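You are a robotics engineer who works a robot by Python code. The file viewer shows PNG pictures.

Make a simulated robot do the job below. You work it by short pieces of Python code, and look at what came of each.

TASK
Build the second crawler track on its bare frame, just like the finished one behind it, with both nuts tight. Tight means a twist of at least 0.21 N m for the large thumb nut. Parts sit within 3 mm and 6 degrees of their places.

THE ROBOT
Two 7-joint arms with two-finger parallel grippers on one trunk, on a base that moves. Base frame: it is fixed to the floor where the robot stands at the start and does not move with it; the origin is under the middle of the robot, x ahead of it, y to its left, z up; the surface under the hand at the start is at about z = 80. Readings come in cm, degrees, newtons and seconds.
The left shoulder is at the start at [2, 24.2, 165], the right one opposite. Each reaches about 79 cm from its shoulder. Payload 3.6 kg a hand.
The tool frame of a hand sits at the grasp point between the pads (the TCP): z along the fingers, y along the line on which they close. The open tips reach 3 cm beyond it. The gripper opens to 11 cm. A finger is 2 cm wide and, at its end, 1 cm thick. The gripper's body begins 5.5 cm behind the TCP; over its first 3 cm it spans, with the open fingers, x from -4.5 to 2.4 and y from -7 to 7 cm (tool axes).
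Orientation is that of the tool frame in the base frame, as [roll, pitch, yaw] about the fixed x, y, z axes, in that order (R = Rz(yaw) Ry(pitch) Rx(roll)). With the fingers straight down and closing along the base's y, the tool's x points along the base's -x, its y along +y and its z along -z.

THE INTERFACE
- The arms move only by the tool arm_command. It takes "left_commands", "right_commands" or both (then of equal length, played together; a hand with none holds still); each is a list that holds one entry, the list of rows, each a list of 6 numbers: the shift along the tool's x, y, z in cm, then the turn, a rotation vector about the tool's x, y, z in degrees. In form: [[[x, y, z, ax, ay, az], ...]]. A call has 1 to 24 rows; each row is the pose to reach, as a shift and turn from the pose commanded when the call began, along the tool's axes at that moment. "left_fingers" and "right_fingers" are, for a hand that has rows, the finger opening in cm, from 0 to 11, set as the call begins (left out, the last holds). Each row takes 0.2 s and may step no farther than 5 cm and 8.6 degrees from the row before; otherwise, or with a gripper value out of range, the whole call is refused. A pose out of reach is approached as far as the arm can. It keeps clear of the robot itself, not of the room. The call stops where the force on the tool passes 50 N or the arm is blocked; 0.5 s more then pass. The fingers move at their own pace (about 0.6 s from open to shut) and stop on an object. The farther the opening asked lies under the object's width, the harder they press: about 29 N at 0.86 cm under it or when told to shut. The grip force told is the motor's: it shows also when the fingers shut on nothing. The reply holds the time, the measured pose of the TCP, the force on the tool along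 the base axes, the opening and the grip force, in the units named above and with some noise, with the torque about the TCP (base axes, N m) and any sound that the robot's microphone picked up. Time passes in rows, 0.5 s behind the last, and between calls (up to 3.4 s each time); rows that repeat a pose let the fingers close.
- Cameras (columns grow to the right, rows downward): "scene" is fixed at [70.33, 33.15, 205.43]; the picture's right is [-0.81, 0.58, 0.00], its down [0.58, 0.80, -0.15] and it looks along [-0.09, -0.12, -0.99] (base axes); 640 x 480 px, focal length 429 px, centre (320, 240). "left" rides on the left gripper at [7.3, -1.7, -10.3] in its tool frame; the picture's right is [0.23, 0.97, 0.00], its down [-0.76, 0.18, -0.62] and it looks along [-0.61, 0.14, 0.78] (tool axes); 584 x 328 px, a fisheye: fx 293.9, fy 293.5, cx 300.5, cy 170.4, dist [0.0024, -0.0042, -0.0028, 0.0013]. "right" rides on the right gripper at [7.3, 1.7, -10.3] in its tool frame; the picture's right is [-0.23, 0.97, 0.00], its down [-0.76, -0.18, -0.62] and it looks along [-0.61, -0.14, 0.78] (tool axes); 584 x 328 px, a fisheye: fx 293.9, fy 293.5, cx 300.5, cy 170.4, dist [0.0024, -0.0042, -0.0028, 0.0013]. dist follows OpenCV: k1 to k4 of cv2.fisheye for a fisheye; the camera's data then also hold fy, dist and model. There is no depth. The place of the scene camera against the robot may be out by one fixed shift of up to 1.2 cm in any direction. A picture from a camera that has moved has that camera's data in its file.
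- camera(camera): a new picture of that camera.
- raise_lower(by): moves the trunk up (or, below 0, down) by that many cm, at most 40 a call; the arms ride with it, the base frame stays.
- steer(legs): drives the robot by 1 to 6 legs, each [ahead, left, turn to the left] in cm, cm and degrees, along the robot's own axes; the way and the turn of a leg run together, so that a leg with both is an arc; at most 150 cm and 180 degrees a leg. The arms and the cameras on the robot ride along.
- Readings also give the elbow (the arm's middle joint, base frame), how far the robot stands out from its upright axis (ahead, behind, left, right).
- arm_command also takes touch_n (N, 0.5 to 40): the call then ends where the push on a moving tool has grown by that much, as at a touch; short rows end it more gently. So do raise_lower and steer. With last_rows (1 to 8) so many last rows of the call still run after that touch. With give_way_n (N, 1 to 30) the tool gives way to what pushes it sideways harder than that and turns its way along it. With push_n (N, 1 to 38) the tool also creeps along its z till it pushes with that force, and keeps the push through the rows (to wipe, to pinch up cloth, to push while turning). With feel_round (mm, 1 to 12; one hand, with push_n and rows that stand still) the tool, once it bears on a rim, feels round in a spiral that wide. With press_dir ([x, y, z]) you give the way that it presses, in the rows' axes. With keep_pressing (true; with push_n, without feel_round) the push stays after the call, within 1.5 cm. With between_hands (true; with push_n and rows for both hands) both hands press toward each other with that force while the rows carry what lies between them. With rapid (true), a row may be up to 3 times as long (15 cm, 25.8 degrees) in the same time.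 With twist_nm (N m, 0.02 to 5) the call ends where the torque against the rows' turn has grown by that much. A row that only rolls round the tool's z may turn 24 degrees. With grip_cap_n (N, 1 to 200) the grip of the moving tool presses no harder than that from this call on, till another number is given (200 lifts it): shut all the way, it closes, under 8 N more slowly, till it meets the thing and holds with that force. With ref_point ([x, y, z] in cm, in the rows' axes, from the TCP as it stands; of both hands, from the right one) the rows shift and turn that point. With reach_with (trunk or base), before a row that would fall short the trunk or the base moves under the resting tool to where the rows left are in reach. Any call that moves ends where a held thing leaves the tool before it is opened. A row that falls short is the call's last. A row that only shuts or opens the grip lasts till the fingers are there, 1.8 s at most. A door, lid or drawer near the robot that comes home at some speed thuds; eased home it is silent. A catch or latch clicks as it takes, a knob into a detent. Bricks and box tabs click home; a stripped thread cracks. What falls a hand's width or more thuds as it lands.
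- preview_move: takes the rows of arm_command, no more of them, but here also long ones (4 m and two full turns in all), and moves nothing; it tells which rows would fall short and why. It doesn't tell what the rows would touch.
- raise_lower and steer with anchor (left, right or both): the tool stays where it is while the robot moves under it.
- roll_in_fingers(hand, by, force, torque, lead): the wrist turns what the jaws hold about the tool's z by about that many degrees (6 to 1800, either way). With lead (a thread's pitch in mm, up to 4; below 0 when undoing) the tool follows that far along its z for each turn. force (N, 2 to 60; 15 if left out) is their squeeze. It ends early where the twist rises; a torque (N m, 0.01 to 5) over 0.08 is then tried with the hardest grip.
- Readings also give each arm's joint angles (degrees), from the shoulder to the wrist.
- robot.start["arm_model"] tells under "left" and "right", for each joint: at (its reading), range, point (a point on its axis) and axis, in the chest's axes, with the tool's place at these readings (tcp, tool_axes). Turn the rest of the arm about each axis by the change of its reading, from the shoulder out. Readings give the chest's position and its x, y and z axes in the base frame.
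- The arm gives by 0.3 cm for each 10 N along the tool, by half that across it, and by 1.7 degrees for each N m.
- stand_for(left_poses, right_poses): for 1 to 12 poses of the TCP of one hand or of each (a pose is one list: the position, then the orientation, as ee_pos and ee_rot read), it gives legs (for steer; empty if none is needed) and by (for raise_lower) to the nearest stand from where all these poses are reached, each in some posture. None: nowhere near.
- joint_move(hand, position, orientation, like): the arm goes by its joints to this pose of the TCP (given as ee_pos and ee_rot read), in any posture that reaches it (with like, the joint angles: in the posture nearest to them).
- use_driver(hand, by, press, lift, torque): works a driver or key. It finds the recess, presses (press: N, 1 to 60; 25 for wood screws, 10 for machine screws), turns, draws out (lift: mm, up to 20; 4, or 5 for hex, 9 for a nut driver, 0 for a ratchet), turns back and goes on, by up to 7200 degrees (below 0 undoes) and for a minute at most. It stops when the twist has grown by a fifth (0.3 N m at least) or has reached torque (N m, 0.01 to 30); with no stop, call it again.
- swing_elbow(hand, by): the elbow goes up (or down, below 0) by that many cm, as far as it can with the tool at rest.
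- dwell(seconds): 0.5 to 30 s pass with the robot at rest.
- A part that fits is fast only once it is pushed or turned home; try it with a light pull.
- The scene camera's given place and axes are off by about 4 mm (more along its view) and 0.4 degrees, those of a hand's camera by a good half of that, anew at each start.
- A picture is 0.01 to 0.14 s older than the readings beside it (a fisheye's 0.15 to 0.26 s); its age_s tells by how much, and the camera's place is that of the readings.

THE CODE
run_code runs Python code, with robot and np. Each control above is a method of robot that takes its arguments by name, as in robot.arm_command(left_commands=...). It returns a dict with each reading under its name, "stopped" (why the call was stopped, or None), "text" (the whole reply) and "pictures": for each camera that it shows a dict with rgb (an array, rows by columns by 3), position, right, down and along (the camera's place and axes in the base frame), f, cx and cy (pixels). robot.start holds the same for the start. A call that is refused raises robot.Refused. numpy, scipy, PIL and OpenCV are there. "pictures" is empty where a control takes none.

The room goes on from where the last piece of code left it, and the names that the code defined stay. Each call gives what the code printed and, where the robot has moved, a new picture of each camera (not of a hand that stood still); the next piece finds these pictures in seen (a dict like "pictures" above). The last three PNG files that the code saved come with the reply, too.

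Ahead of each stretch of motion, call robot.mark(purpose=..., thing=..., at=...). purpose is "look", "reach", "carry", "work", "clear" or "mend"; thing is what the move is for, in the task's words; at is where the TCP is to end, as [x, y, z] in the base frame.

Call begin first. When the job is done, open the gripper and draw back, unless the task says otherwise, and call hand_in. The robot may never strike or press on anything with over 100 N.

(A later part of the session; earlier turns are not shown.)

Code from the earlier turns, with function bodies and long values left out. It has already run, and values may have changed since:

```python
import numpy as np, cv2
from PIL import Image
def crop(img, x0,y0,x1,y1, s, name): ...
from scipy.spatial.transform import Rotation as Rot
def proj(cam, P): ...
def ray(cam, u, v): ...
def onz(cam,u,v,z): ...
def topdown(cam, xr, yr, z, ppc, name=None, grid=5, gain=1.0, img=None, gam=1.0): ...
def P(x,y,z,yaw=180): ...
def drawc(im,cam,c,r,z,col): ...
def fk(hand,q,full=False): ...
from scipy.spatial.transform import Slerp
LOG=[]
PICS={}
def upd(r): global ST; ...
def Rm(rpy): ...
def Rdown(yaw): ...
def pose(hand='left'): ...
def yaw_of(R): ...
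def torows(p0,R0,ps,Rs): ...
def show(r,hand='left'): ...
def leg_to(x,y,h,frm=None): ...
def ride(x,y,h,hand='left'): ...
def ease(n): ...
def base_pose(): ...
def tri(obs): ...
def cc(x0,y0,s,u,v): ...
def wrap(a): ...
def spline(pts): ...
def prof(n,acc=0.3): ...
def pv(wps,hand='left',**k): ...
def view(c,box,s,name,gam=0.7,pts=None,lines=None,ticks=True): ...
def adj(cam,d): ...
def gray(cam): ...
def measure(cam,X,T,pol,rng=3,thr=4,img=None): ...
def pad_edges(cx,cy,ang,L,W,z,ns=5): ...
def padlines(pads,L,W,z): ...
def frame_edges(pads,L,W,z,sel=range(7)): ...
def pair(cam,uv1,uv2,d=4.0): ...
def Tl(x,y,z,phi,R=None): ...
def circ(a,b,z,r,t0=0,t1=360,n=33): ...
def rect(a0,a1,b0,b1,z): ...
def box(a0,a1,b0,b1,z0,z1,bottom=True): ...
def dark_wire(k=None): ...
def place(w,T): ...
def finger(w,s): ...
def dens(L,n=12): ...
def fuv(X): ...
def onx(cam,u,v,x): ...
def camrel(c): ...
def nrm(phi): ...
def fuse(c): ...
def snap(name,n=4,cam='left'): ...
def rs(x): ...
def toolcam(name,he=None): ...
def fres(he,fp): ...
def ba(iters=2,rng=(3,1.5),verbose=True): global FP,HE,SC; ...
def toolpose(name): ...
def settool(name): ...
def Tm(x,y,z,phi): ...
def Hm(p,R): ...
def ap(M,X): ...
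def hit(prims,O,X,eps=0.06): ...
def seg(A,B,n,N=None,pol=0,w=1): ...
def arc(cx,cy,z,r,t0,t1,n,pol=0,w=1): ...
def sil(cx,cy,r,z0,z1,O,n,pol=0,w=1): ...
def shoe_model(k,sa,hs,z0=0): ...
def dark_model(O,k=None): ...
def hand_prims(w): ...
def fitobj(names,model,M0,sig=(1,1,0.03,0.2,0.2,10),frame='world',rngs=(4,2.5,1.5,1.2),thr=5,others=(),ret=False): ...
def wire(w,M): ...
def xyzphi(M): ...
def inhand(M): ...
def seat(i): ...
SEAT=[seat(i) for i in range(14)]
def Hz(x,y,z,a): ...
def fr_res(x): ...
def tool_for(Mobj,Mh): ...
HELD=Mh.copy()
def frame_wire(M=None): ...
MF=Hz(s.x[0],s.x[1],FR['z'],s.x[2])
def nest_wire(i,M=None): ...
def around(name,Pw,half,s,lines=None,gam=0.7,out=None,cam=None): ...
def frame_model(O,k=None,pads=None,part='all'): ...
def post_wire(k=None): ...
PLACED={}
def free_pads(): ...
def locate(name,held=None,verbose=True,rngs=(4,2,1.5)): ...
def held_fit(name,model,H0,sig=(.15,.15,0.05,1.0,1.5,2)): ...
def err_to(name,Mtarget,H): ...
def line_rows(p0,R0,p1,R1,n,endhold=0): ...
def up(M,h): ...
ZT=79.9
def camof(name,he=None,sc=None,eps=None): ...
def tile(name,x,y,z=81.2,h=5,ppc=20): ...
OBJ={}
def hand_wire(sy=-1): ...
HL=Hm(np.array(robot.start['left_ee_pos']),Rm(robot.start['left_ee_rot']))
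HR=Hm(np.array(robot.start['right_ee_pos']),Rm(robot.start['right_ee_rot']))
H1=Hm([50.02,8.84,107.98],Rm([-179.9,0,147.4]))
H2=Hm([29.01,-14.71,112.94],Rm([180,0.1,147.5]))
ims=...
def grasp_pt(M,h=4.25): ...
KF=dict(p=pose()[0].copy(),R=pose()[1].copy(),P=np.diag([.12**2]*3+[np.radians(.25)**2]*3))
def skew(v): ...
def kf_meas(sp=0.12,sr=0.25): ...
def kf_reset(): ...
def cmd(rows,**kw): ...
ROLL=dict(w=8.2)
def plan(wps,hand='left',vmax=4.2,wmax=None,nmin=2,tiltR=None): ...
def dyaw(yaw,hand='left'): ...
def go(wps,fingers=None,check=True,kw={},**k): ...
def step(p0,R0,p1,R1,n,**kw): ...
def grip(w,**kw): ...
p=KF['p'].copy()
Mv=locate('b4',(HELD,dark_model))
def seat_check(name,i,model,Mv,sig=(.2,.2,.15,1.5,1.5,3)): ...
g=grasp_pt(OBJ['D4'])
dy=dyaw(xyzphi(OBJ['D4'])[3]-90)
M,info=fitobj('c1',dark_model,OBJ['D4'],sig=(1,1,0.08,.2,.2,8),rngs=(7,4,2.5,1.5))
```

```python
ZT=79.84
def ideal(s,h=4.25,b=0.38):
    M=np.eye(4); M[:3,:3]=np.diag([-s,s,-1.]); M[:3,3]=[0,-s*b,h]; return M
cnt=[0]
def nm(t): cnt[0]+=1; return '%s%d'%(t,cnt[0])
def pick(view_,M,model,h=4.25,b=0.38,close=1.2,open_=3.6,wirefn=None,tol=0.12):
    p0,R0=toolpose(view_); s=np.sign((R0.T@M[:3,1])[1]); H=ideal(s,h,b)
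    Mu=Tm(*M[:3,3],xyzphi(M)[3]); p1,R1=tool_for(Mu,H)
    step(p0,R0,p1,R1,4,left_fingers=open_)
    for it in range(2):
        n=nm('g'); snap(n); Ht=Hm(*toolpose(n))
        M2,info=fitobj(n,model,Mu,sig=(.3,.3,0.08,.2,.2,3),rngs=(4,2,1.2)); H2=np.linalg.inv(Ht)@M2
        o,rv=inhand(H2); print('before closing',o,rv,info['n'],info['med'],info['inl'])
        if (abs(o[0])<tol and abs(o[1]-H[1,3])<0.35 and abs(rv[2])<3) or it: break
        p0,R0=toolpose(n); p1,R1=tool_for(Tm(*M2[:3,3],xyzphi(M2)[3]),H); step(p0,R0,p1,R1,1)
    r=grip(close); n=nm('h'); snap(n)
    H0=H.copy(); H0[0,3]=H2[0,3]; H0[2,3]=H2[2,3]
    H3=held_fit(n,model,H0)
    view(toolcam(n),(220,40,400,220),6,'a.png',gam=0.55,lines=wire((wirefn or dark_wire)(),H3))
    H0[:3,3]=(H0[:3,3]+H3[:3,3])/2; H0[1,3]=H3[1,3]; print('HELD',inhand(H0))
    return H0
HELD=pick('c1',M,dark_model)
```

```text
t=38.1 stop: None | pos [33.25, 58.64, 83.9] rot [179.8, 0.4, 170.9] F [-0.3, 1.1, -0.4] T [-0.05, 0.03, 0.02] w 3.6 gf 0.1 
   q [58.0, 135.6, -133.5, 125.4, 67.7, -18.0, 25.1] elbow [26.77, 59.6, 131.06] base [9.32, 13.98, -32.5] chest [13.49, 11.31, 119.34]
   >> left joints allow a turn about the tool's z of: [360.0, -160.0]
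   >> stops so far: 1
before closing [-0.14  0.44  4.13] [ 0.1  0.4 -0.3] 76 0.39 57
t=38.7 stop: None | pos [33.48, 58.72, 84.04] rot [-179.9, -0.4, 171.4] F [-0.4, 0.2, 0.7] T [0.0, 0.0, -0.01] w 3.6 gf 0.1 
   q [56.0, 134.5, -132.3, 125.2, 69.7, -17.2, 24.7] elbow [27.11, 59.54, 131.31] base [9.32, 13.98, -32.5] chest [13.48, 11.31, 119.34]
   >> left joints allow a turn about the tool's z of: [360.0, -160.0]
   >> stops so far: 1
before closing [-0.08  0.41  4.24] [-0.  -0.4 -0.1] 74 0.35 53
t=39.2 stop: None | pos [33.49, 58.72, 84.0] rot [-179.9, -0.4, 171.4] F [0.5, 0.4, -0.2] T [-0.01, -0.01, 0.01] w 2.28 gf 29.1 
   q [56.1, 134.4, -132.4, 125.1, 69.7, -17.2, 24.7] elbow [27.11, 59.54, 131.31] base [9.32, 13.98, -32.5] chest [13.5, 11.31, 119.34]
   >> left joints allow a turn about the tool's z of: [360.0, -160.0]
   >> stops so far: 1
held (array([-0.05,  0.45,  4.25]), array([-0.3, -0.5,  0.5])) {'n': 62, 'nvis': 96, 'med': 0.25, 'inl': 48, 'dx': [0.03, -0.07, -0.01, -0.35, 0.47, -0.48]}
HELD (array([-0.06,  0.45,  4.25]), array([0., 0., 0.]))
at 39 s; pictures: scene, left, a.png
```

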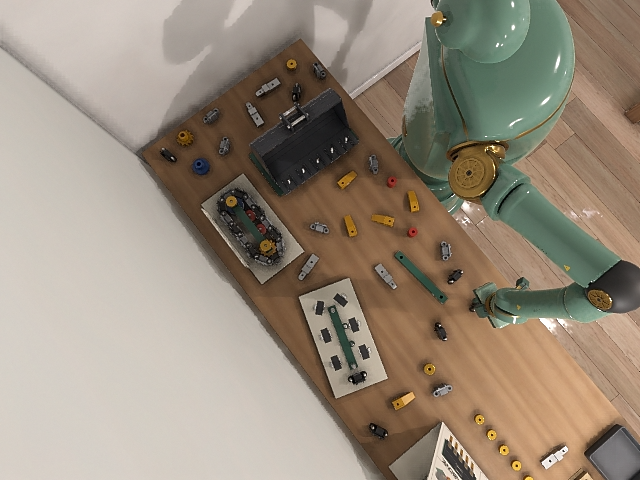

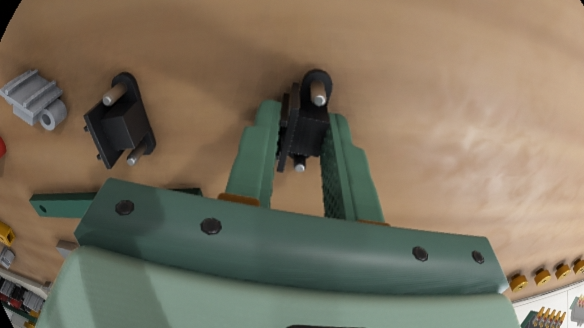

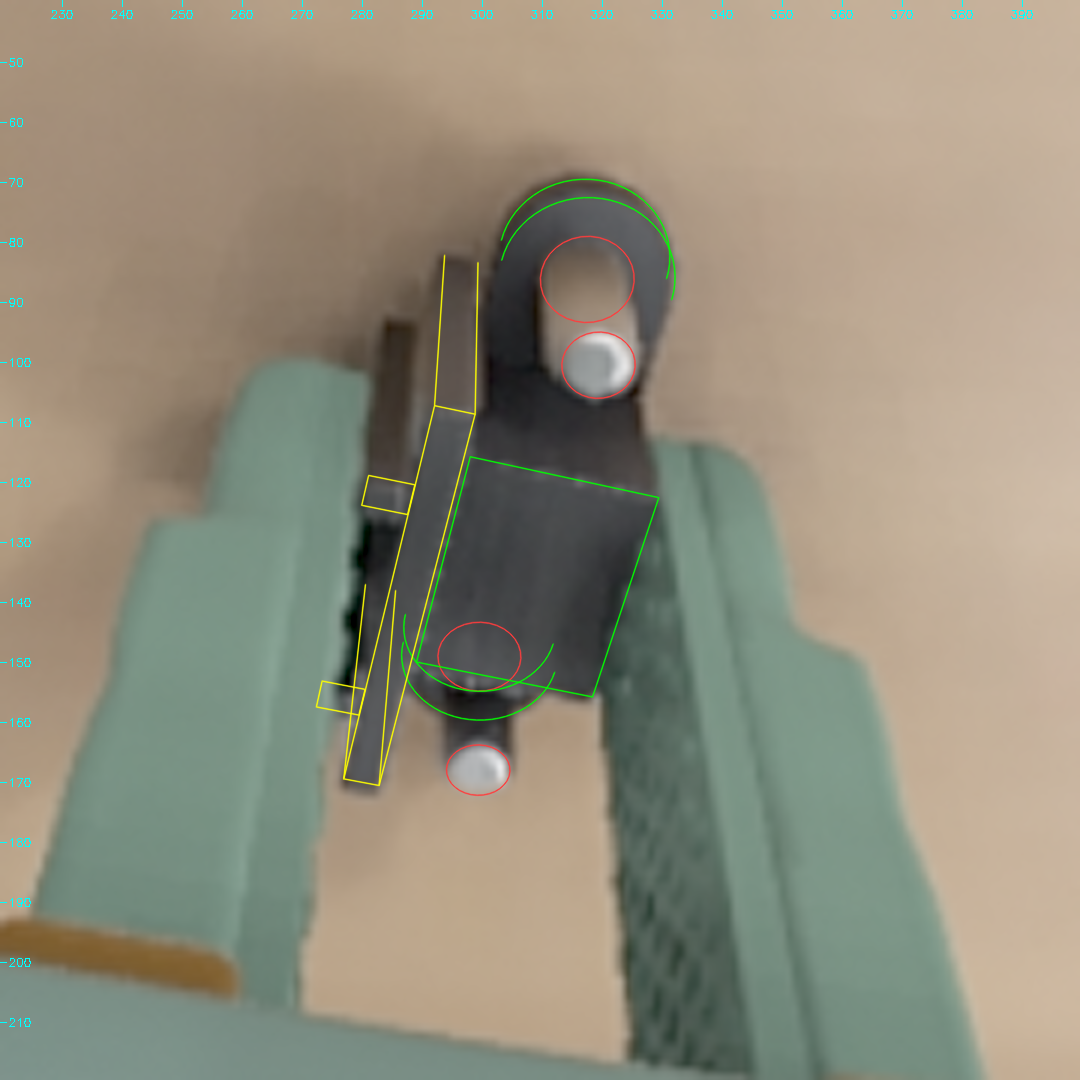

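```python
def step(p0,R0,p1,R1,n,tilt=None,**kw):
    """shift the commanded pose by what the picture asks; the commanded tool stays upright (or at tilt)"""
    dy=wrap(yaw_of(R1)-yaw_of(R0)); y0=yaw_of(KF['R'])
    if abs(dy)<0.6: dy*=0.5
    Rn=Rdown(y0+dy) if tilt is None else tilt@Rdown(y0+dy)
    r=cmd(line_rows(KF['p'],KF['R'],KF['p']+(p1-p0),Rn,n),**kw); show(r); return r
def carry_to(i,H,hover=2.0,ztop=93,lift=4.5,dy=None,via=[],Mt=None):
    pt,Rt=tool_for(MF@SEAT[i] if Mt is None else Mt,H); p=KF['p'].copy()
    if dy is None: dy=dyaw(yaw_of(Rt))
    d=pt-p; d[2]=0; L=np.linalg.norm(d); d/=L; k=min(5,L/4)
    w=[[p[0],p[1],p[2]+lift,0],[*(p+k*d)[:2],ztop,dy*0.12]]+via+[[*(pt-k*d)[:2],ztop,dy*0.97],[pt[0],pt[1],ztop-1.5,dy],[pt[0],pt[1],pt[2]+hover,dy]]
    return w,pt
def align(i,H,model,h,n=3,Mt=None):
    v=nm('p'); snap(v); Mv=locate(v,(H,model)); T=Mv@(SEAT[i] if Mt is None else Mt); e=err_to(v,T,H); print('err',e)
    return v,Mv,T,e
def toward(v,T,H,h,n,**kw):
    p0,R0=toolpose(v); p1,R1=tool_for(up(Tm(*T[:3,3],xyzphi(T)[3]),h),H)
    # the thing's own offset decides, not the tool's
    cur=(Hm(p0,R0)@H)[:3,3]; want=T[:3,3]+[0,0,h]; Rn=Rdown(yaw_of(R1))
    p1=want-Rn@H[:3,3]-(R0-Rdown(yaw_of(R0)))@H[:3,3]
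    return step(p0,R0,p1,R1,n,**kw)
def place_dark(i,H,go_down=True):
    v,Mv,T,e=align(i,H,dark_model,0)
    toward(v,T,H,0.8,3)
    v,Mv,T,e=align(i,H,dark_model,0)
    if np.abs(e[0][:2]).max()>0.13:
        toward(v,T,H,0.65,1); v,Mv,T,e=align(i,H,dark_model,0)
    if go_down and np.abs(e[0][:2]).max()<=0.15:
        r=toward(v,T,H,-0.25,5,touch_n=4)
        v,Mv,T,e=align(i,H,dark_model,0)
    view(camof(v),(200,20,420,200),5,'b.png',gam=0.55,lines=frame_wire(Mv)+nest_wire(i//2,Mv))
    return v,Mv,T,e
w,pt=carry_to(8,HELD,ztop=92)
robot.mark(purpose='carry',thing='dark track link',at=list(pt.round(1)))
r=go(w)
v,Mv,T,e=place_dark(8,HELD)
```

```text
t=42.5 stop: None | pos [64.8, 35.02, 87.25] rot [179.9, 0.0, 105.1] F [-0.6, 0.9, -0.6] T [-0.03, -0.04, 0.0] w 2.28 gf 29.0 
   q [-6.3, 82.4, -3.6, 110.6, 103.1, -90.5, 5.9] elbow [45.94, 55.9, 113.95] base [9.32, 13.98, -32.5] chest [13.62, 11.23, 119.25]
   >> left joints allow a turn about the tool's z of: [180.0, -160.0]
   >> stops so far: 1
   rows 14 innov [ 0.1   0.27 -0.04  0.03 -0.1   0.07]
frame {'n': 127, 'nvis': 204, 'med': 0.2, 'inl': 116, 'dx': [-0.01, -0.02, 0.05, 0.1, -0.22, -0.37]}
err (array([ 0.15, -0.2 ,  2.05]), array([0. , 0.3, 0.5]))
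t=43.5 stop: None | pos [64.79, 34.47, 86.05] rot [-180.0, 0.0, 104.6] F [-0.7, 1.0, -0.5] T [0.01, 0.0, -0.01] w 2.28 gf 28.9 
   q [-3.0, 79.4, -6.7, 110.1, 101.0, -91.9, 6.0] elbow [45.96, 55.5, 112.32] base [9.32, 13.98, -32.5] chest [13.73, 11.2, 119.17]
   >> left joints allow a turn about the tool's z of: [180.0, -160.0]
   >> stops so far: 1
frame {'n': 127, 'nvis': 203, 'med': 0.21, 'inl': 111, 'dx': [-0.16, -0.04, -0.12, 0.12, -0.17, -0.53]}
err (array([-0.15, -0.03,  0.88]), array([0. , 0.2, 0.2]))
t=44.1 stop: None | pos [64.63, 34.89, 85.77] rot [-179.9, 0.0, 104.6] F [-0.6, 0.3, -0.6] T [-0.01, 0.04, -0.01] w 2.28 gf 28.9 
   q [-4.7, 79.8, -5.9, 110.1, 100.7, -90.7, 5.3] elbow [46.27, 55.46, 112.48] base [9.32, 13.98, -32.5] chest [13.73, 11.21, 119.17]
   >> left joints allow a turn about the tool's z of: [180.0, -160.0]
   >> stops so far: 1
frame {'n': 124, 'nvis': 202, 'med': 0.21, 'inl': 105, 'dx': [0.16, 0.05, -0.01, 0.1, -0.15, -0.12]}
err (array([-0.11,  0.07,  0.56]), array([ 0.1,  0.2, -0.3]))
t=45.4 stop: stopped in row 4 (left hand): the force on the tool changed by as much as was asked; the commanded pose now lies on the row's line, as far along as the tool got | pos [64.57, 34.75, 85.56] rot [-180.0, 0.1, 104.6] F [1.4, -1.5, 0.9] T [-0.04, -0.05, 0.03] w 2.28 gf 28.6 
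   q [-4.6, 79.5, -6.1, 109.9, 100.3, -90.4, 5.1] elbow [46.22, 55.64, 112.25] base [9.32, 13.98, -32.5] chest [13.73, 11.19, 119.17]
   >> left joints allow a turn about the tool's z of: [180.0, -160.0]
   >> stops so far: 1
   >> stopped in row 4 (left hand): the force on the tool changed by as much as was asked; the commanded pose now lies on the row's line, as far along as the tool got
frame {'n': 124, 'nvis': 199, 'med': 0.24, 'inl': 107, 'dx': [-0.07, 0.14, 0.04, 0.1, -0.16, -0.06]}
err (array([-0.01,  0.02,  0.28]), array([ 0. ,  0.4, -0.3]))
at 45 s; pictures: scene, left, b.png
```

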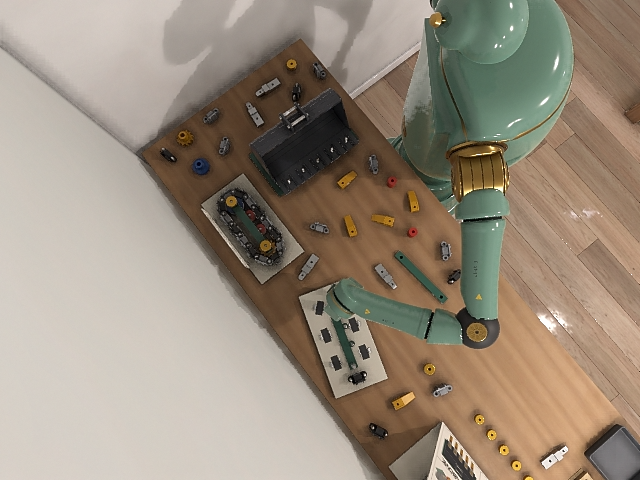

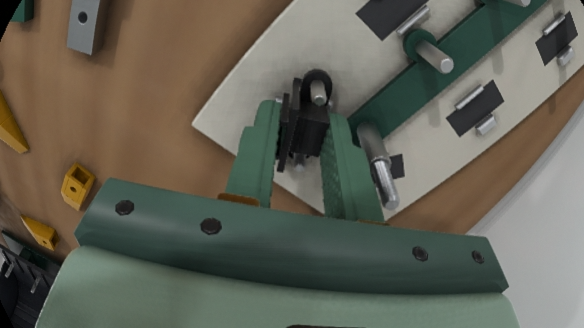

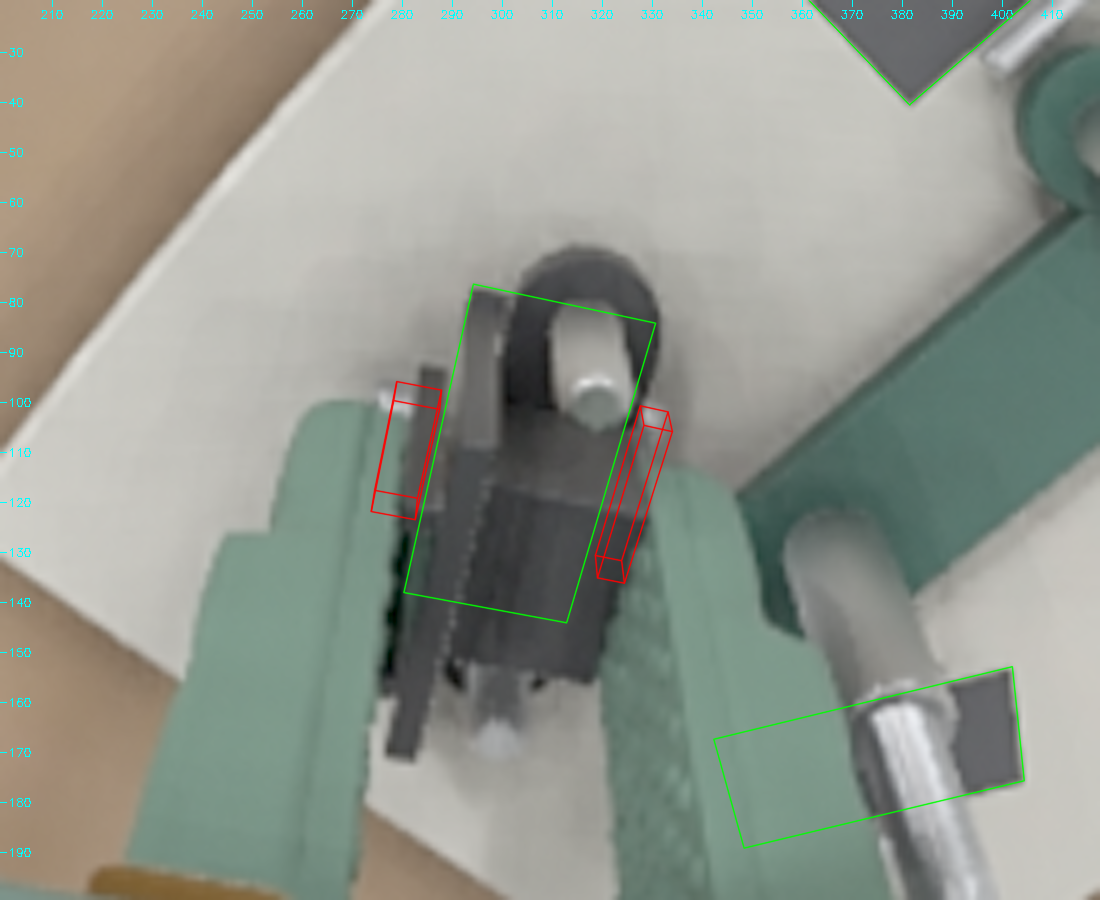

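```python
def down(d,n,**kw):
    p0,R0=KF['p'].copy(),KF['R'].copy(); r=cmd(line_rows(p0,R0,p0-[0,0,d],R0,n),**kw); show(r); return r
r=down(0.55,3,touch_n=7)
v,Mv,T,e=align(8,HELD,dark_model,0); Hh=held_fit(v,dark_model,HELD)
```

```text
t=46.3 stop: None | pos [64.68, 34.77, 85.33] rot [179.9, -0.1, 104.7] F [2.8, -0.5, 2.9] T [0.1, -0.09, 0.03] w 2.28 gf 28.7 
   q [-3.7, 78.7, -7.0, 109.7, 99.4, -90.9, 5.5] elbow [45.93, 55.45, 112.01] base [9.32, 13.98, -32.5] chest [13.73, 11.2, 119.17]
   >> left joints allow a turn about the tool's z of: [180.0, -160.0]
   >> stops so far: 1
frame {'n': 123, 'nvis': 198, 'med': 0.27, 'inl': 103, 'dx': [0.06, 0.01, 0.01, 0.13, -0.2, -0.09]}
err (array([-0.02,  0.02, -0.02]), array([-0.2,  0.2, -0.2]))
held (array([-0.04,  0.44,  4.24]), array([ 0.1, -0.7,  0.6])) {'n': 57, 'nvis': 96, 'med': 0.5, 'inl': 35, 'dx': [0.02, 0.01, 0.0, 0.15, 0.72, -0.61]}
at 46 s; pictures: scene, left
```

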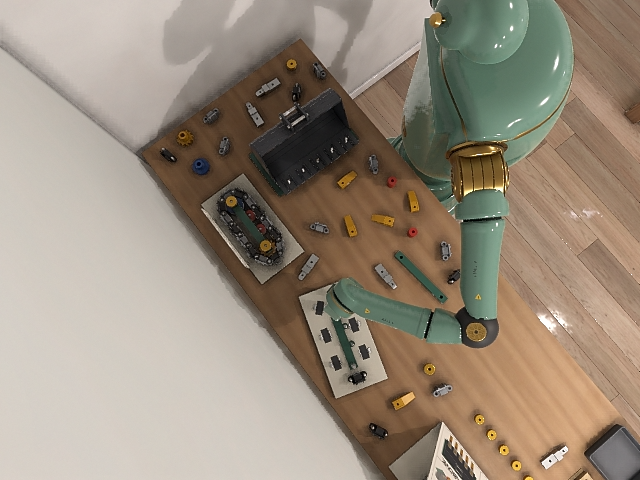

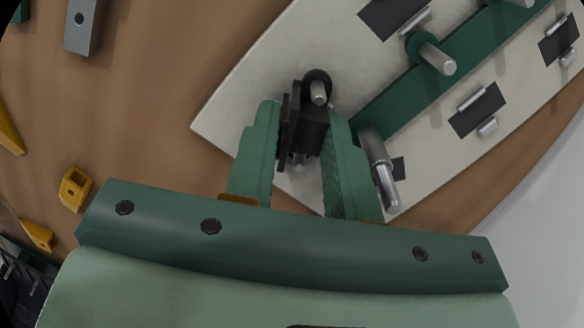

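```python
def release(i,model,H,w=3.0,thing='dark track link'):
    p=KF['p'].copy(); robot.mark(purpose='clear',thing=thing,at=[round(float(a),1) for a in (p[0],p[1],p[2]+4)])
    grip(w); n=nm('r'); snap(n); Mv=locate(n,(H,model),verbose=False)
    PLACED[i]=(seat_check(n,i,model,Mv),model); return n,Mv
def reach(M,yaw,thing,ztop=92.5,hover=3.3,lift=5.5,dy=None,via=[],g=None,fingers=None,run=True,**k):
    g=grasp_pt(M) if g is None else g; p=KF['p'].copy(); dy=dyaw(yaw) if dy is None else dy
    d=g-p; d[2]=0; L=np.linalg.norm(d); d/=L; kk=min(5,L/4)
    w=[[p[0],p[1],p[2]+lift,0],[*(p+kk*0.6*d)[:2],ztop,dy*0.05]]+via+[[*(g-kk*d)[:2],min(ztop,g[2]+hover+4),dy*0.97],[g[0],g[1],g[2]+hover+1.5,dy],[g[0],g[1],g[2]+hover,dy]]
    if not run: return pv(w,**k)
    robot.mark(purpose='reach',thing=thing,at=[round(float(a),1) for a in g])
    return go(w,fingers=fingers,**k)
def sight(M0,model,wirefn=None):
    n=nm('c'); snap(n); M,info=fitobj(n,model,M0,sig=(1,1,0.08,.2,.2,8),rngs=(7,4,2.5,1.5)); print('seen',xyzphi(M),info)
    view(camof(n),(220,20,400,200),5,'c.png',gam=0.55,lines=wire((wirefn or dark_wire)(),M)); return n,M,info
release(8,dark_model,HELD)
r=reach(OBJ['D3'],xyzphi(OBJ['D3'])[3]+90,'dark track link')
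n,M,info=sight(OBJ['D3'],dark_model)
```

```text
t=47.3 stop: None | pos [64.7, 34.76, 85.29] rot [179.9, -0.1, 104.7] F [0.7, 0.0, -0.9] T [-0.02, 0.01, 0.0] w 3.0 gf 0.0 
   q [-3.2, 78.5, -7.3, 109.6, 99.4, -91.2, 5.6] elbow [45.67, 55.68, 112.28] base [9.31, 13.98, -32.5] chest [13.72, 11.2, 119.16]
   >> left joints allow a turn about the tool's z of: [180.0, -160.0]
   >> stops so far: 1
seat 8 [0.12 0.06 0.11] [ 0.4 -0.2 -0.6] 65 0.33 45
t=50.0 stop: None | pos [47.01, 58.57, 87.25] rot [-179.9, -0.3, 76.9] F [-0.1, 0.7, 0.1] T [-0.02, -0.02, -0.03] w 3.0 gf 0.0 
   q [-37.7, 22.0, 71.0, 117.9, 106.3, -138.6, -56.9] elbow [19.53, 52.93, 98.7] base [9.32, 13.98, -32.5] chest [13.71, 11.22, 119.2]
   >> left joints allow a turn about the tool's z of: [120.0, -230.0]
   >> stops so far: 1
   rows 11 innov [-0.23 -0.07 -0.25  0.32  0.03 -0.06]
seen [ 46.8   58.77  79.77 -12.65] {'n': 94, 'nvis': 108, 'med': 0.46, 'inl': 62, 'dx': [-0.03, -0.08, -0.18, -0.03, 0.08, 0.39]}
at 50 s; pictures: scene, left, c.png
```

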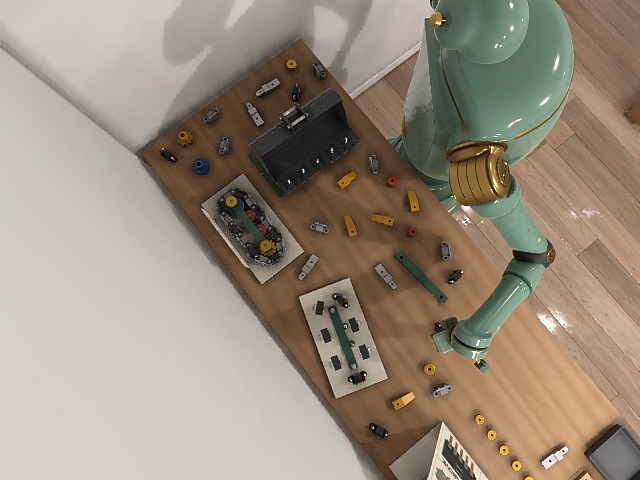

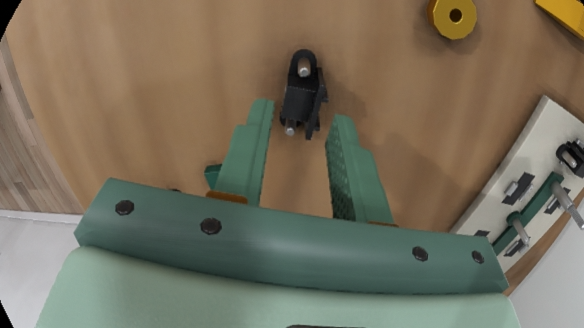

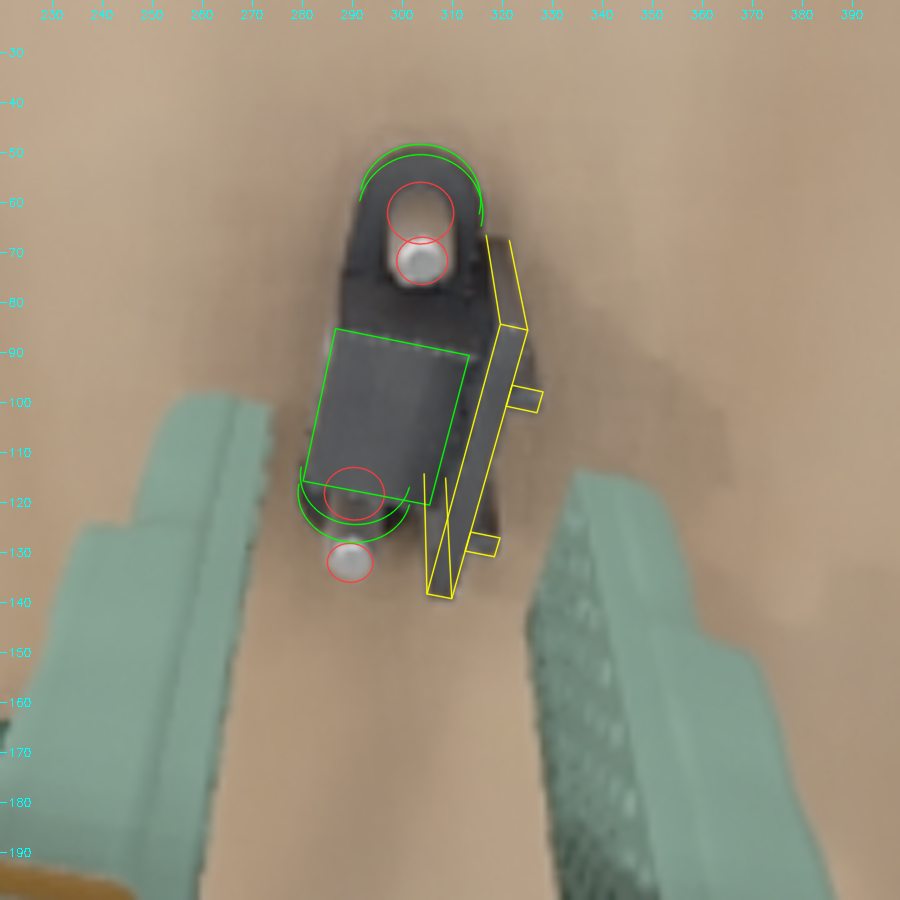

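```python
HELD=pick(n,M,dark_model,tol=0.15)
w,pt=carry_to(4,HELD,ztop=94)
print(pv(w))
```

```text
t=51.2 stop: None | pos [47.2, 58.83, 83.99] rot [-179.9, -0.2, 76.9] F [-0.1, -0.2, 0.8] T [0.04, 0.02, 0.04] w 3.56 gf 0.0 
   q [-31.0, 18.7, 69.4, 114.3, 98.3, -138.3, -63.3] elbow [20.38, 50.57, 96.03] base [9.32, 13.98, -32.5] chest [13.72, 11.21, 119.16]
   >> left joints allow a turn about the tool's z of: [110.0, -240.0]
   >> stops so far: 1
before closing [-0.3  -0.45  4.26] [-0.  -0.1 -0.4] 82 0.22 63
t=51.7 stop: None | pos [47.14, 58.45, 84.1] rot [179.9, -0.1, 77.3] F [-0.2, 0.2, 0.0] T [0.01, 0.02, 0.0] w 3.56 gf 0.0 
   q [-31.4, 18.6, 69.1, 115.1, 98.5, -138.2, -62.1] elbow [20.2, 50.56, 95.87] base [9.32, 13.98, -32.5] chest [13.7, 11.2, 119.16]
   >> left joints allow a turn about the tool's z of: [110.0, -240.0]
   >> stops so far: 1
before closing [ 0.22 -0.46  4.31] [ 0.1 -0.1 -0.4] 38 0.26 31
t=52.2 stop: None | pos [47.14, 58.46, 84.07] rot [179.9, 0.0, 77.3] F [-0.5, -0.6, -0.2] T [-0.03, -0.02, 0.02] w 2.27 gf 29.0 
   q [-31.4, 18.6, 69.1, 115.0, 98.5, -138.2, -62.2] elbow [20.2, 50.56, 95.87] base [9.32, 13.98, -32.5] chest [13.71, 11.21, 119.16]
   >> left joints allow a turn about the tool's z of: [110.0, -240.0]
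   >> stops so far: 1
held (array([-0.  , -0.35,  4.31]), array([ 0.4, -0.5,  0.4])) {'n': 41, 'nvis': 99, 'med': 0.48, 'inl': 23, 'dx': [0.22, 0.03, -0.01, -0.35, -0.51, -0.37]}
HELD (array([ 0.11, -0.35,  4.31]), array([0., 0., 0.]))
(13, 'every row is in reach')
at 52 s; pictures: scene, left, a.png
```

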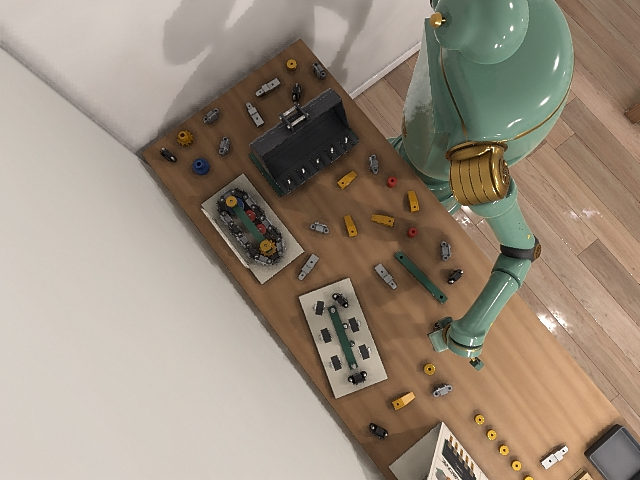

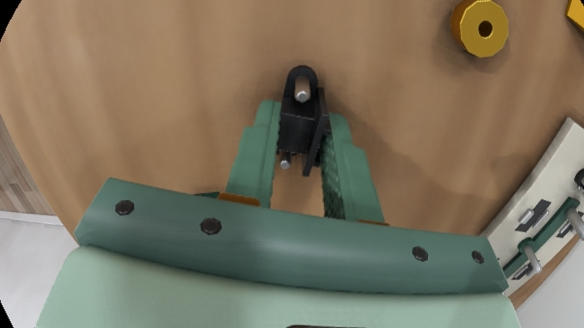

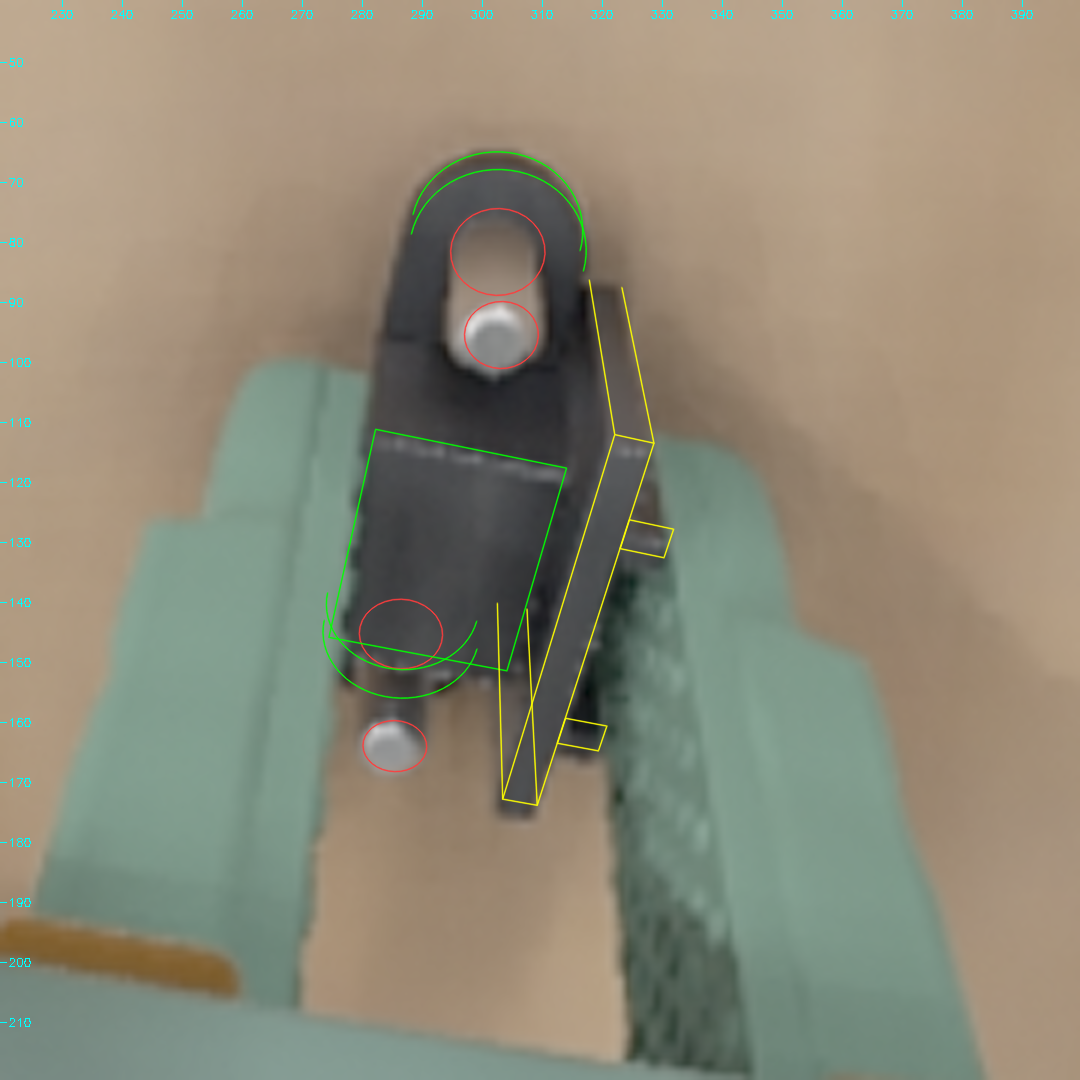

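```python
_fitobj=fitobj
def fitms(names,model,M0,offs,**k):
    best=None
    for da,db in offs:
        M,info=_fitobj(names,model,M0@Hm([da,db,0],np.eye(3)),**k); sc=info['inl']-10*info['med']
        if best is None or sc>best[0]: best=(sc,M,info)
    return best[1],best[2]
OFFS=[(0,0),(.2,0),(-.2,0),(.4,0),(-.4,0),(0,.2),(0,-.2)]
def held_fit(name,model,H0,sig=(.15,.15,0.05,1.0,1.5,2)):
    M,info=fitms(name,model,H0,[(0,0),(.1,0),(-.1,0),(.22,0),(-.22,0)],sig=sig,frame='tool',rngs=(2.5,1.5,1.2)); print('held',inhand(M),info); return M
last=[k for k in PICS if k[0] in 'gh'][-3:]; print(last)
for n in last[:2]:
    M2,info=fitms(n,dark_model,M,OFFS,sig=(.3,.3,0.08,.2,.2,3),rngs=(3,2,1.2)); print(n,xyzphi(M2),inhand(np.linalg.inv(Hm(*toolpose(n)))@M2),info)
H3=held_fit(last[-1],dark_model,ideal(1,4.3))
for i in range(3):
    q=robot.camera(camera='left')['pictures']['left']; print(q['position'],q['age_s'])
print(PICS[last[-1]]['raw']['position'],seen['left']['position'])
print([ (l['time'],l['left_ee_pos']) for l in LOG[-4:]])
```

```text
['g11', 'g12', 'h13']
g11 [ 46.73  58.64  79.76 -12.64] (array([-0.3 , -0.45,  4.25]), array([-0. ,  0. , -0.4])) {'n': 82, 'nvis': 106, 'med': 0.24, 'inl': 64, 'dx': [0.14, -0.04, -0.01, 0.01, 0.03, 0.01]}
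g12 [ 46.66  58.41  79.83 -12.48] (array([-0.18, -0.46,  4.27]), array([ 0.1, -0.1, -0.2])) {'n': 76, 'nvis': 106, 'med': 0.26, 'inl': 58, 'dx': [0.19, -0.06, 0.06, 0.04, -0.02, 0.17]}
held (array([-0.04, -0.35,  4.32]), array([-0.3, -0.3,  0.3])) {'n': 72, 'nvis': 96, 'med': 0.27, 'inl': 52, 'dx': [-0.18, 0.03, -0.02, 0.29, -0.26, -0.27]}
[47.08 65.99 94.4 ] 0.234
[47.08 65.99 94.4 ] 0.234
[47.08 65.99 94.4 ] 0.234
[47.08 65.99 94.4 ] [47.08 65.99 94.4 ]
[(50.0, [47.01, 58.57, 87.25]), (51.2, [47.2, 58.83, 83.99]), (51.7, [47.14, 58.45, 84.1]), (52.2, [47.14, 58.46, 84.07])]
at 52 s; pictures: none, as the robot has not moved
```

```python
def soft(s,L):
    s=list(s); e=min(0.04/max(L,1e-6),0.15*(1-(s[-2] if len(s)>1 else 0))); return np.array(s[:-1]+[1-e,1.0])
def line_rows(p0,R0,p1,R1,n,settle=True):
    sl=Slerp([0,1],Rot.from_matrix([R0,R1])); ss=list(prof(n,0.4)) if n>1 else [1.0]
    if settle: ss=soft(ss,np.linalg.norm(p1-p0))
    ss=np.clip(ss,0,1)
    return torows(p0,R0,[p0+(p1-p0)*s for s in ss],list(sl(ss).as_matrix()))
def plan(wps,hand='left',vmax=4.2,wmax=None,nmin=2,tiltR=None,settle=True):
    wmax=wmax or ROLL['w']
    p0,R0=KF['p'].copy(),KF['R'].copy(); y0=yaw_of(R0)
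    sp=spline([list(p0)+[0]]+[list(w) for w in wps])
    u=np.linspace(0,1,600); Q=sp(u)
    Rend=Rdown(y0+Q[-1,3]) if tiltR is None else tiltR@Rdown(y0+Q[-1,3])
    e0=Rot.from_matrix(Rdown(y0).T@R0).as_rotvec(); e1=Rot.from_matrix(Rdown(y0+Q[-1,3]).T@Rend).as_rotvec()
    dt=np.degrees(np.linalg.norm(e1-e0))
    dl=np.linalg.norm(np.diff(Q[:,:3],axis=0),axis=1); da=np.abs(np.diff(Q[:,3]))+dt/599
    c=np.r_[0,np.cumsum(np.maximum(dl/vmax,da/wmax)+1e-9)]
    for n in range(nmin,200):
        s=prof(n,acc=min(0.4,3.0/n))
        if np.diff(np.r_[0,s]).max()*c[-1]<=1: break
    if settle: s=soft(s,c[-1]*vmax)
    uu=np.interp(s*c[-1],c,u); q=sp(uu)
    Rs=[Rdown(y0+a)@Rot.from_rotvec(e0+(e1-e0)*w).as_matrix() for a,w in zip(q[:,3],uu)]
    return p0,R0,q[:,:3],Rs
def sight(M0,model,wirefn=None):
    n=nm('c'); snap(n); M,info=fitms(n,model,M0,[(0,0),(.4,0),(-.4,0),(0,.4),(0,-.4)],sig=(1,1,0.08,.2,.2,8),rngs=(5,3,2,1.5)); print('seen',xyzphi(M),info)
    view(camof(n),(220,20,400,200),4,'c.png',gam=0.55,lines=wire((wirefn or dark_wire)(),M)); return n,M,info
def pick(view_,M,model,h=4.25,b=0.38,close=1.2,open_=3.6,wirefn=None,tol=0.16):
    p0,R0=toolpose(view_); s=np.sign((R0.T@M[:3,1])[1]); H=ideal(s,h,b)
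    Mu=Tm(*M[:3,3],xyzphi(M)[3]); p1,R1=tool_for(Mu,H)
    step(p0,R0,p1,R1,4,left_fingers=open_)
    for it in range(2):
        n=nm('g'); snap(n); Ht=Hm(*toolpose(n))
        M2,info=fitms(n,model,Mu,OFFS,sig=(.3,.3,0.08,.2,.2,3),rngs=(3,2,1.2)); H2=np.linalg.inv(Ht)@M2
        o,rv=inhand(H2); print('before closing',o,rv,info['n'],info['med'],info['inl'])
        if (abs(o[0])<tol and abs(o[1]-H[1,3])<0.35 and abs(rv[2])<3) or it: break
        p0,R0=toolpose(n); p1,R1=tool_for(Tm(*M2[:3,3],xyzphi(M2)[3]),H); step(p0,R0,p1,R1,1)
    r=grip(close); n=nm('h'); snap(n)
    H0=H.copy(); H0[0,3]=H2[0,3]; H0[2,3]=H2[2,3]
    H3=held_fit(n,model,H0)
    view(toolcam(n),(240,50,370,190),5,'a.png',gam=0.55,lines=wire((wirefn or dark_wire)(),H3))
    H0[:3,3]=H3[:3,3]; print('HELD',inhand(H0))
    return H0
def place_dark(i,H,go_down=True):
    v,Mv,T,e=align(i,H,dark_model,0)
    toward(v,T,H,0.8,2)
    v,Mv,T,e=align(i,H,dark_model,0)
    if np.abs(e[0][:2]).max()>0.2:
        toward(v,T,H,0.65,1); v,Mv,T,e=align(i,H,dark_model,0)
    if go_down and np.abs(e[0][:2]).max()<=0.2:
        r=toward(v,T,H,-0.22,4,touch_n=7)
        v,Mv,T,e=align(i,H,dark_model,0)
    view(camof(v),(200,20,420,200),4,'b.png',gam=0.55,lines=frame_wire(Mv)+nest_wire(i//2,Mv))
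    return v,Mv,T,e
HELD=ideal(1,4.31); HELD[:2,3]=[-0.05,-0.36]
w,pt=carry_to(4,HELD,ztop=94)
robot.mark(purpose='carry',thing='dark track link',at=list(pt.round(1)))
r=go(w)
v,Mv,T,e=place_dark(4,HELD)
```

```text
t=55.3 stop: None | pos [74.17, 40.21, 87.15] rot [-179.9, 0.2, 75.1] F [0.1, -0.5, 0.4] T [0.02, -0.01, -0.02] w 2.27 gf 28.6 
   q [-47.3, 106.9, 18.4, 83.3, 124.3, -63.3, -57.0] elbow [52.17, 50.27, 122.01] base [9.32, 13.98, -32.5] chest [13.6, 11.26, 119.29]
   >> left joints allow a turn about the tool's z of: [120.0, -260.0]
   >> stops so far: 1
   rows 14 innov [-0.09 -0.21 -0.2  -0.17  0.15  0.07]
frame {'n': 74, 'nvis': 174, 'med': 0.13, 'inl': 73, 'dx': [-0.06, -0.0, -0.22, -0.08, 0.01, -0.04]}
err (array([ 0.14, -0.07,  2.01]), array([-0.2, -0.3,  0.1]))
t=56.2 stop: None | pos [74.28, 40.49, 85.95] rot [-180.0, 0.3, 75.0] F [0.5, -0.4, -0.4] T [-0.04, 0.0, 0.04] w 2.27 gf 28.4 
   q [-51.1, 107.9, 19.6, 81.7, 125.1, -60.6, -59.0] elbow [52.66, 49.9, 122.15] base [9.32, 13.98, -32.5] chest [13.59, 11.25, 119.3]
   >> left joints allow a turn about the tool's z of: [120.0, -260.0]
   >> stops so far: 1
frame {'n': 70, 'nvis': 163, 'med': 0.17, 'inl': 68, 'dx': [-0.03, 0.06, -0.03, -0.05, 0.01, 0.02]}
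err (array([-0.06,  0.07,  0.66]), array([-0.1, -0.3,  0. ]))
t=57.5 stop: None | pos [74.25, 40.33, 85.28] rot [-179.9, -0.1, 75.0] F [0.3, 0.3, 2.5] T [0.05, 0.04, -0.01] w 2.27 gf 28.9 
   q [-53.2, 108.9, 20.0, 81.2, 125.2, -59.0, -59.4] elbow [53.4, 49.07, 121.8] base [9.32, 13.98, -32.5] chest [13.56, 11.34, 119.35]
   >> left joints allow a turn about the tool's z of: [110.0, -260.0]
   >> stops so far: 1
frame {'n': 68, 'nvis': 162, 'med': 0.17, 'inl': 67, 'dx': [-0.02, 0.04, -0.01, -0.08, -0.0, 0.07]}
err (array([ 0.06,  0.06, -0.08]), array([-0.2,  0. , -0. ]))
at 57 s; pictures: scene, left, b.png
```

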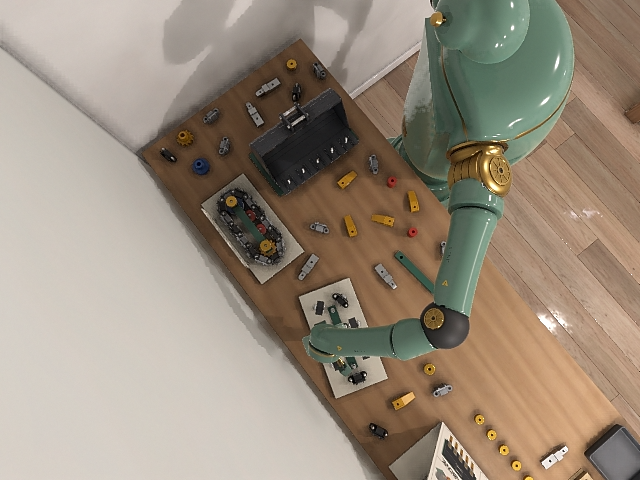

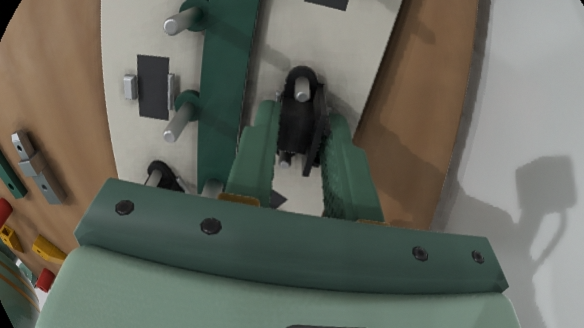

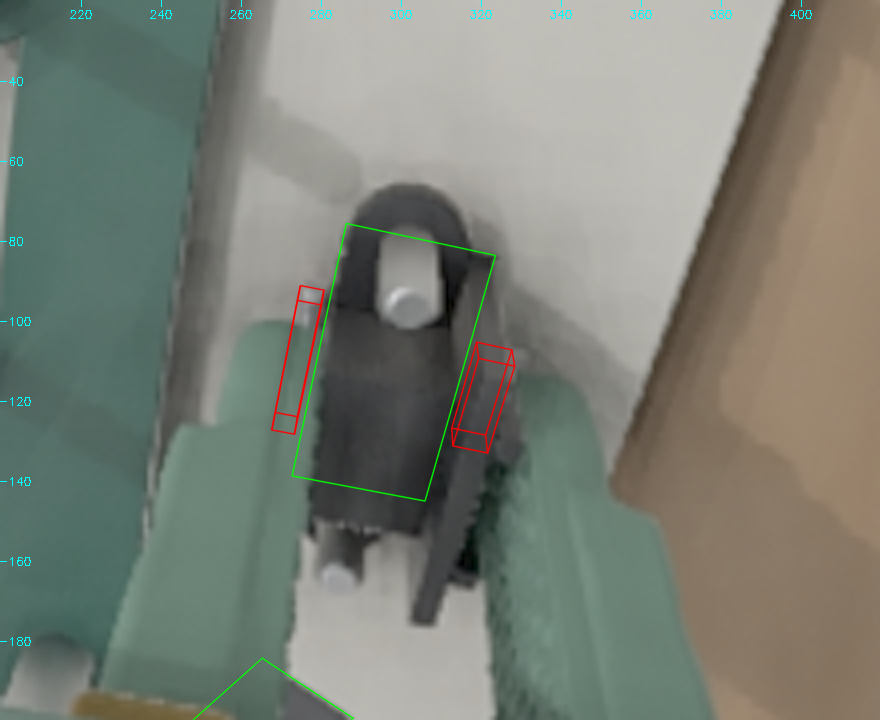

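```python
def drive(x,y,h,purpose,thing,legs=None):
    robot.mark(purpose=purpose,thing=thing,at=[round(float(a),1) for a in ride(x,y,h)])
    r=upd(robot.steer(legs=legs or [leg_to(x,y,h)])); kf_reset(); show(r); return r
release(4,dark_model,HELD)
p=KF['p'].copy()
robot.mark(purpose='clear',thing='dark track link',at=[p[0],p[1]+2,92.5])
r=go([[p[0],p[1],90,0],[p[0],p[1]+0.5,92.5,2],[p[0],p[1]+3,92.5,8]],settle=False)
print(ride(7.9,30,-35))
r=drive(7.9,30,-35,'reach','dark track link')
n=nm('v'); snap(n); Mv=locate(n)
view(camof(n),(0,0,584,240),2,'a.png',gam=0.7,lines=frame_wire(Mv)+wire(dark_wire(),OBJ['D2']))
```

```text
t=58.0 stop: None | pos [74.17, 40.58, 85.06] rot [-179.9, -0.1, 75.0] F [-0.5, -0.1, -0.6] T [-0.01, -0.01, -0.01] w 2.99 gf 0.1 
   q [-53.4, 108.8, 20.0, 81.1, 125.2, -58.8, -59.6] elbow [52.96, 49.22, 121.7] base [9.32, 13.98, -32.5] chest [13.5, 11.18, 119.28]
   >> left joints allow a turn about the tool's z of: [110.0, -260.0]
   >> stops so far: 1
seat 4 [0.01 0.06 0.08] [ 0.6 -1.  -0.5] 70 0.29 59
t=59.3 stop: None | pos [74.48, 43.78, 92.57] rot [180.0, 0.1, 82.9] F [0.0, 1.6, 0.7] T [-0.02, -0.06, -0.03] w 2.99 gf 0.1 
   q [-26.4, 98.9, 11.6, 83.5, 123.6, -80.3, -46.7] elbow [49.21, 53.75, 121.81] base [9.32, 13.98, -32.5] chest [13.5, 11.16, 119.28]
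   >> left joints allow a turn about the tool's z of: [130.0, -250.0]
   >> stops so far: 1
   rows 4 innov [ 0.24  0.32  0.07 -0.1   0.01 -0.05]
[74.29783986 56.92939772 92.57      ]
t=61.1 stop: None | pos [74.72, 56.17, 92.59] rot [-180.0, 0.2, 80.2] F [-0.5, 0.3, 0.3] T [-0.02, 0.0, 0.0] w 2.99 gf 0.1 
   q [-26.5, 99.0, 11.6, 83.5, 123.6, -80.2, -46.7] elbow [49.91, 67.4, 122.17] base [7.94, 29.83, -35.4] chest [12.32, 26.69, 119.36]
   >> stops so far: 1
frame {'n': 84, 'nvis': 86, 'med': 0.17, 'inl': 83, 'dx': [-0.16, -0.0, 0.04, 0.04, 0.01, 0.01]}
at 61 s; pictures: scene, right, left, a.png
```

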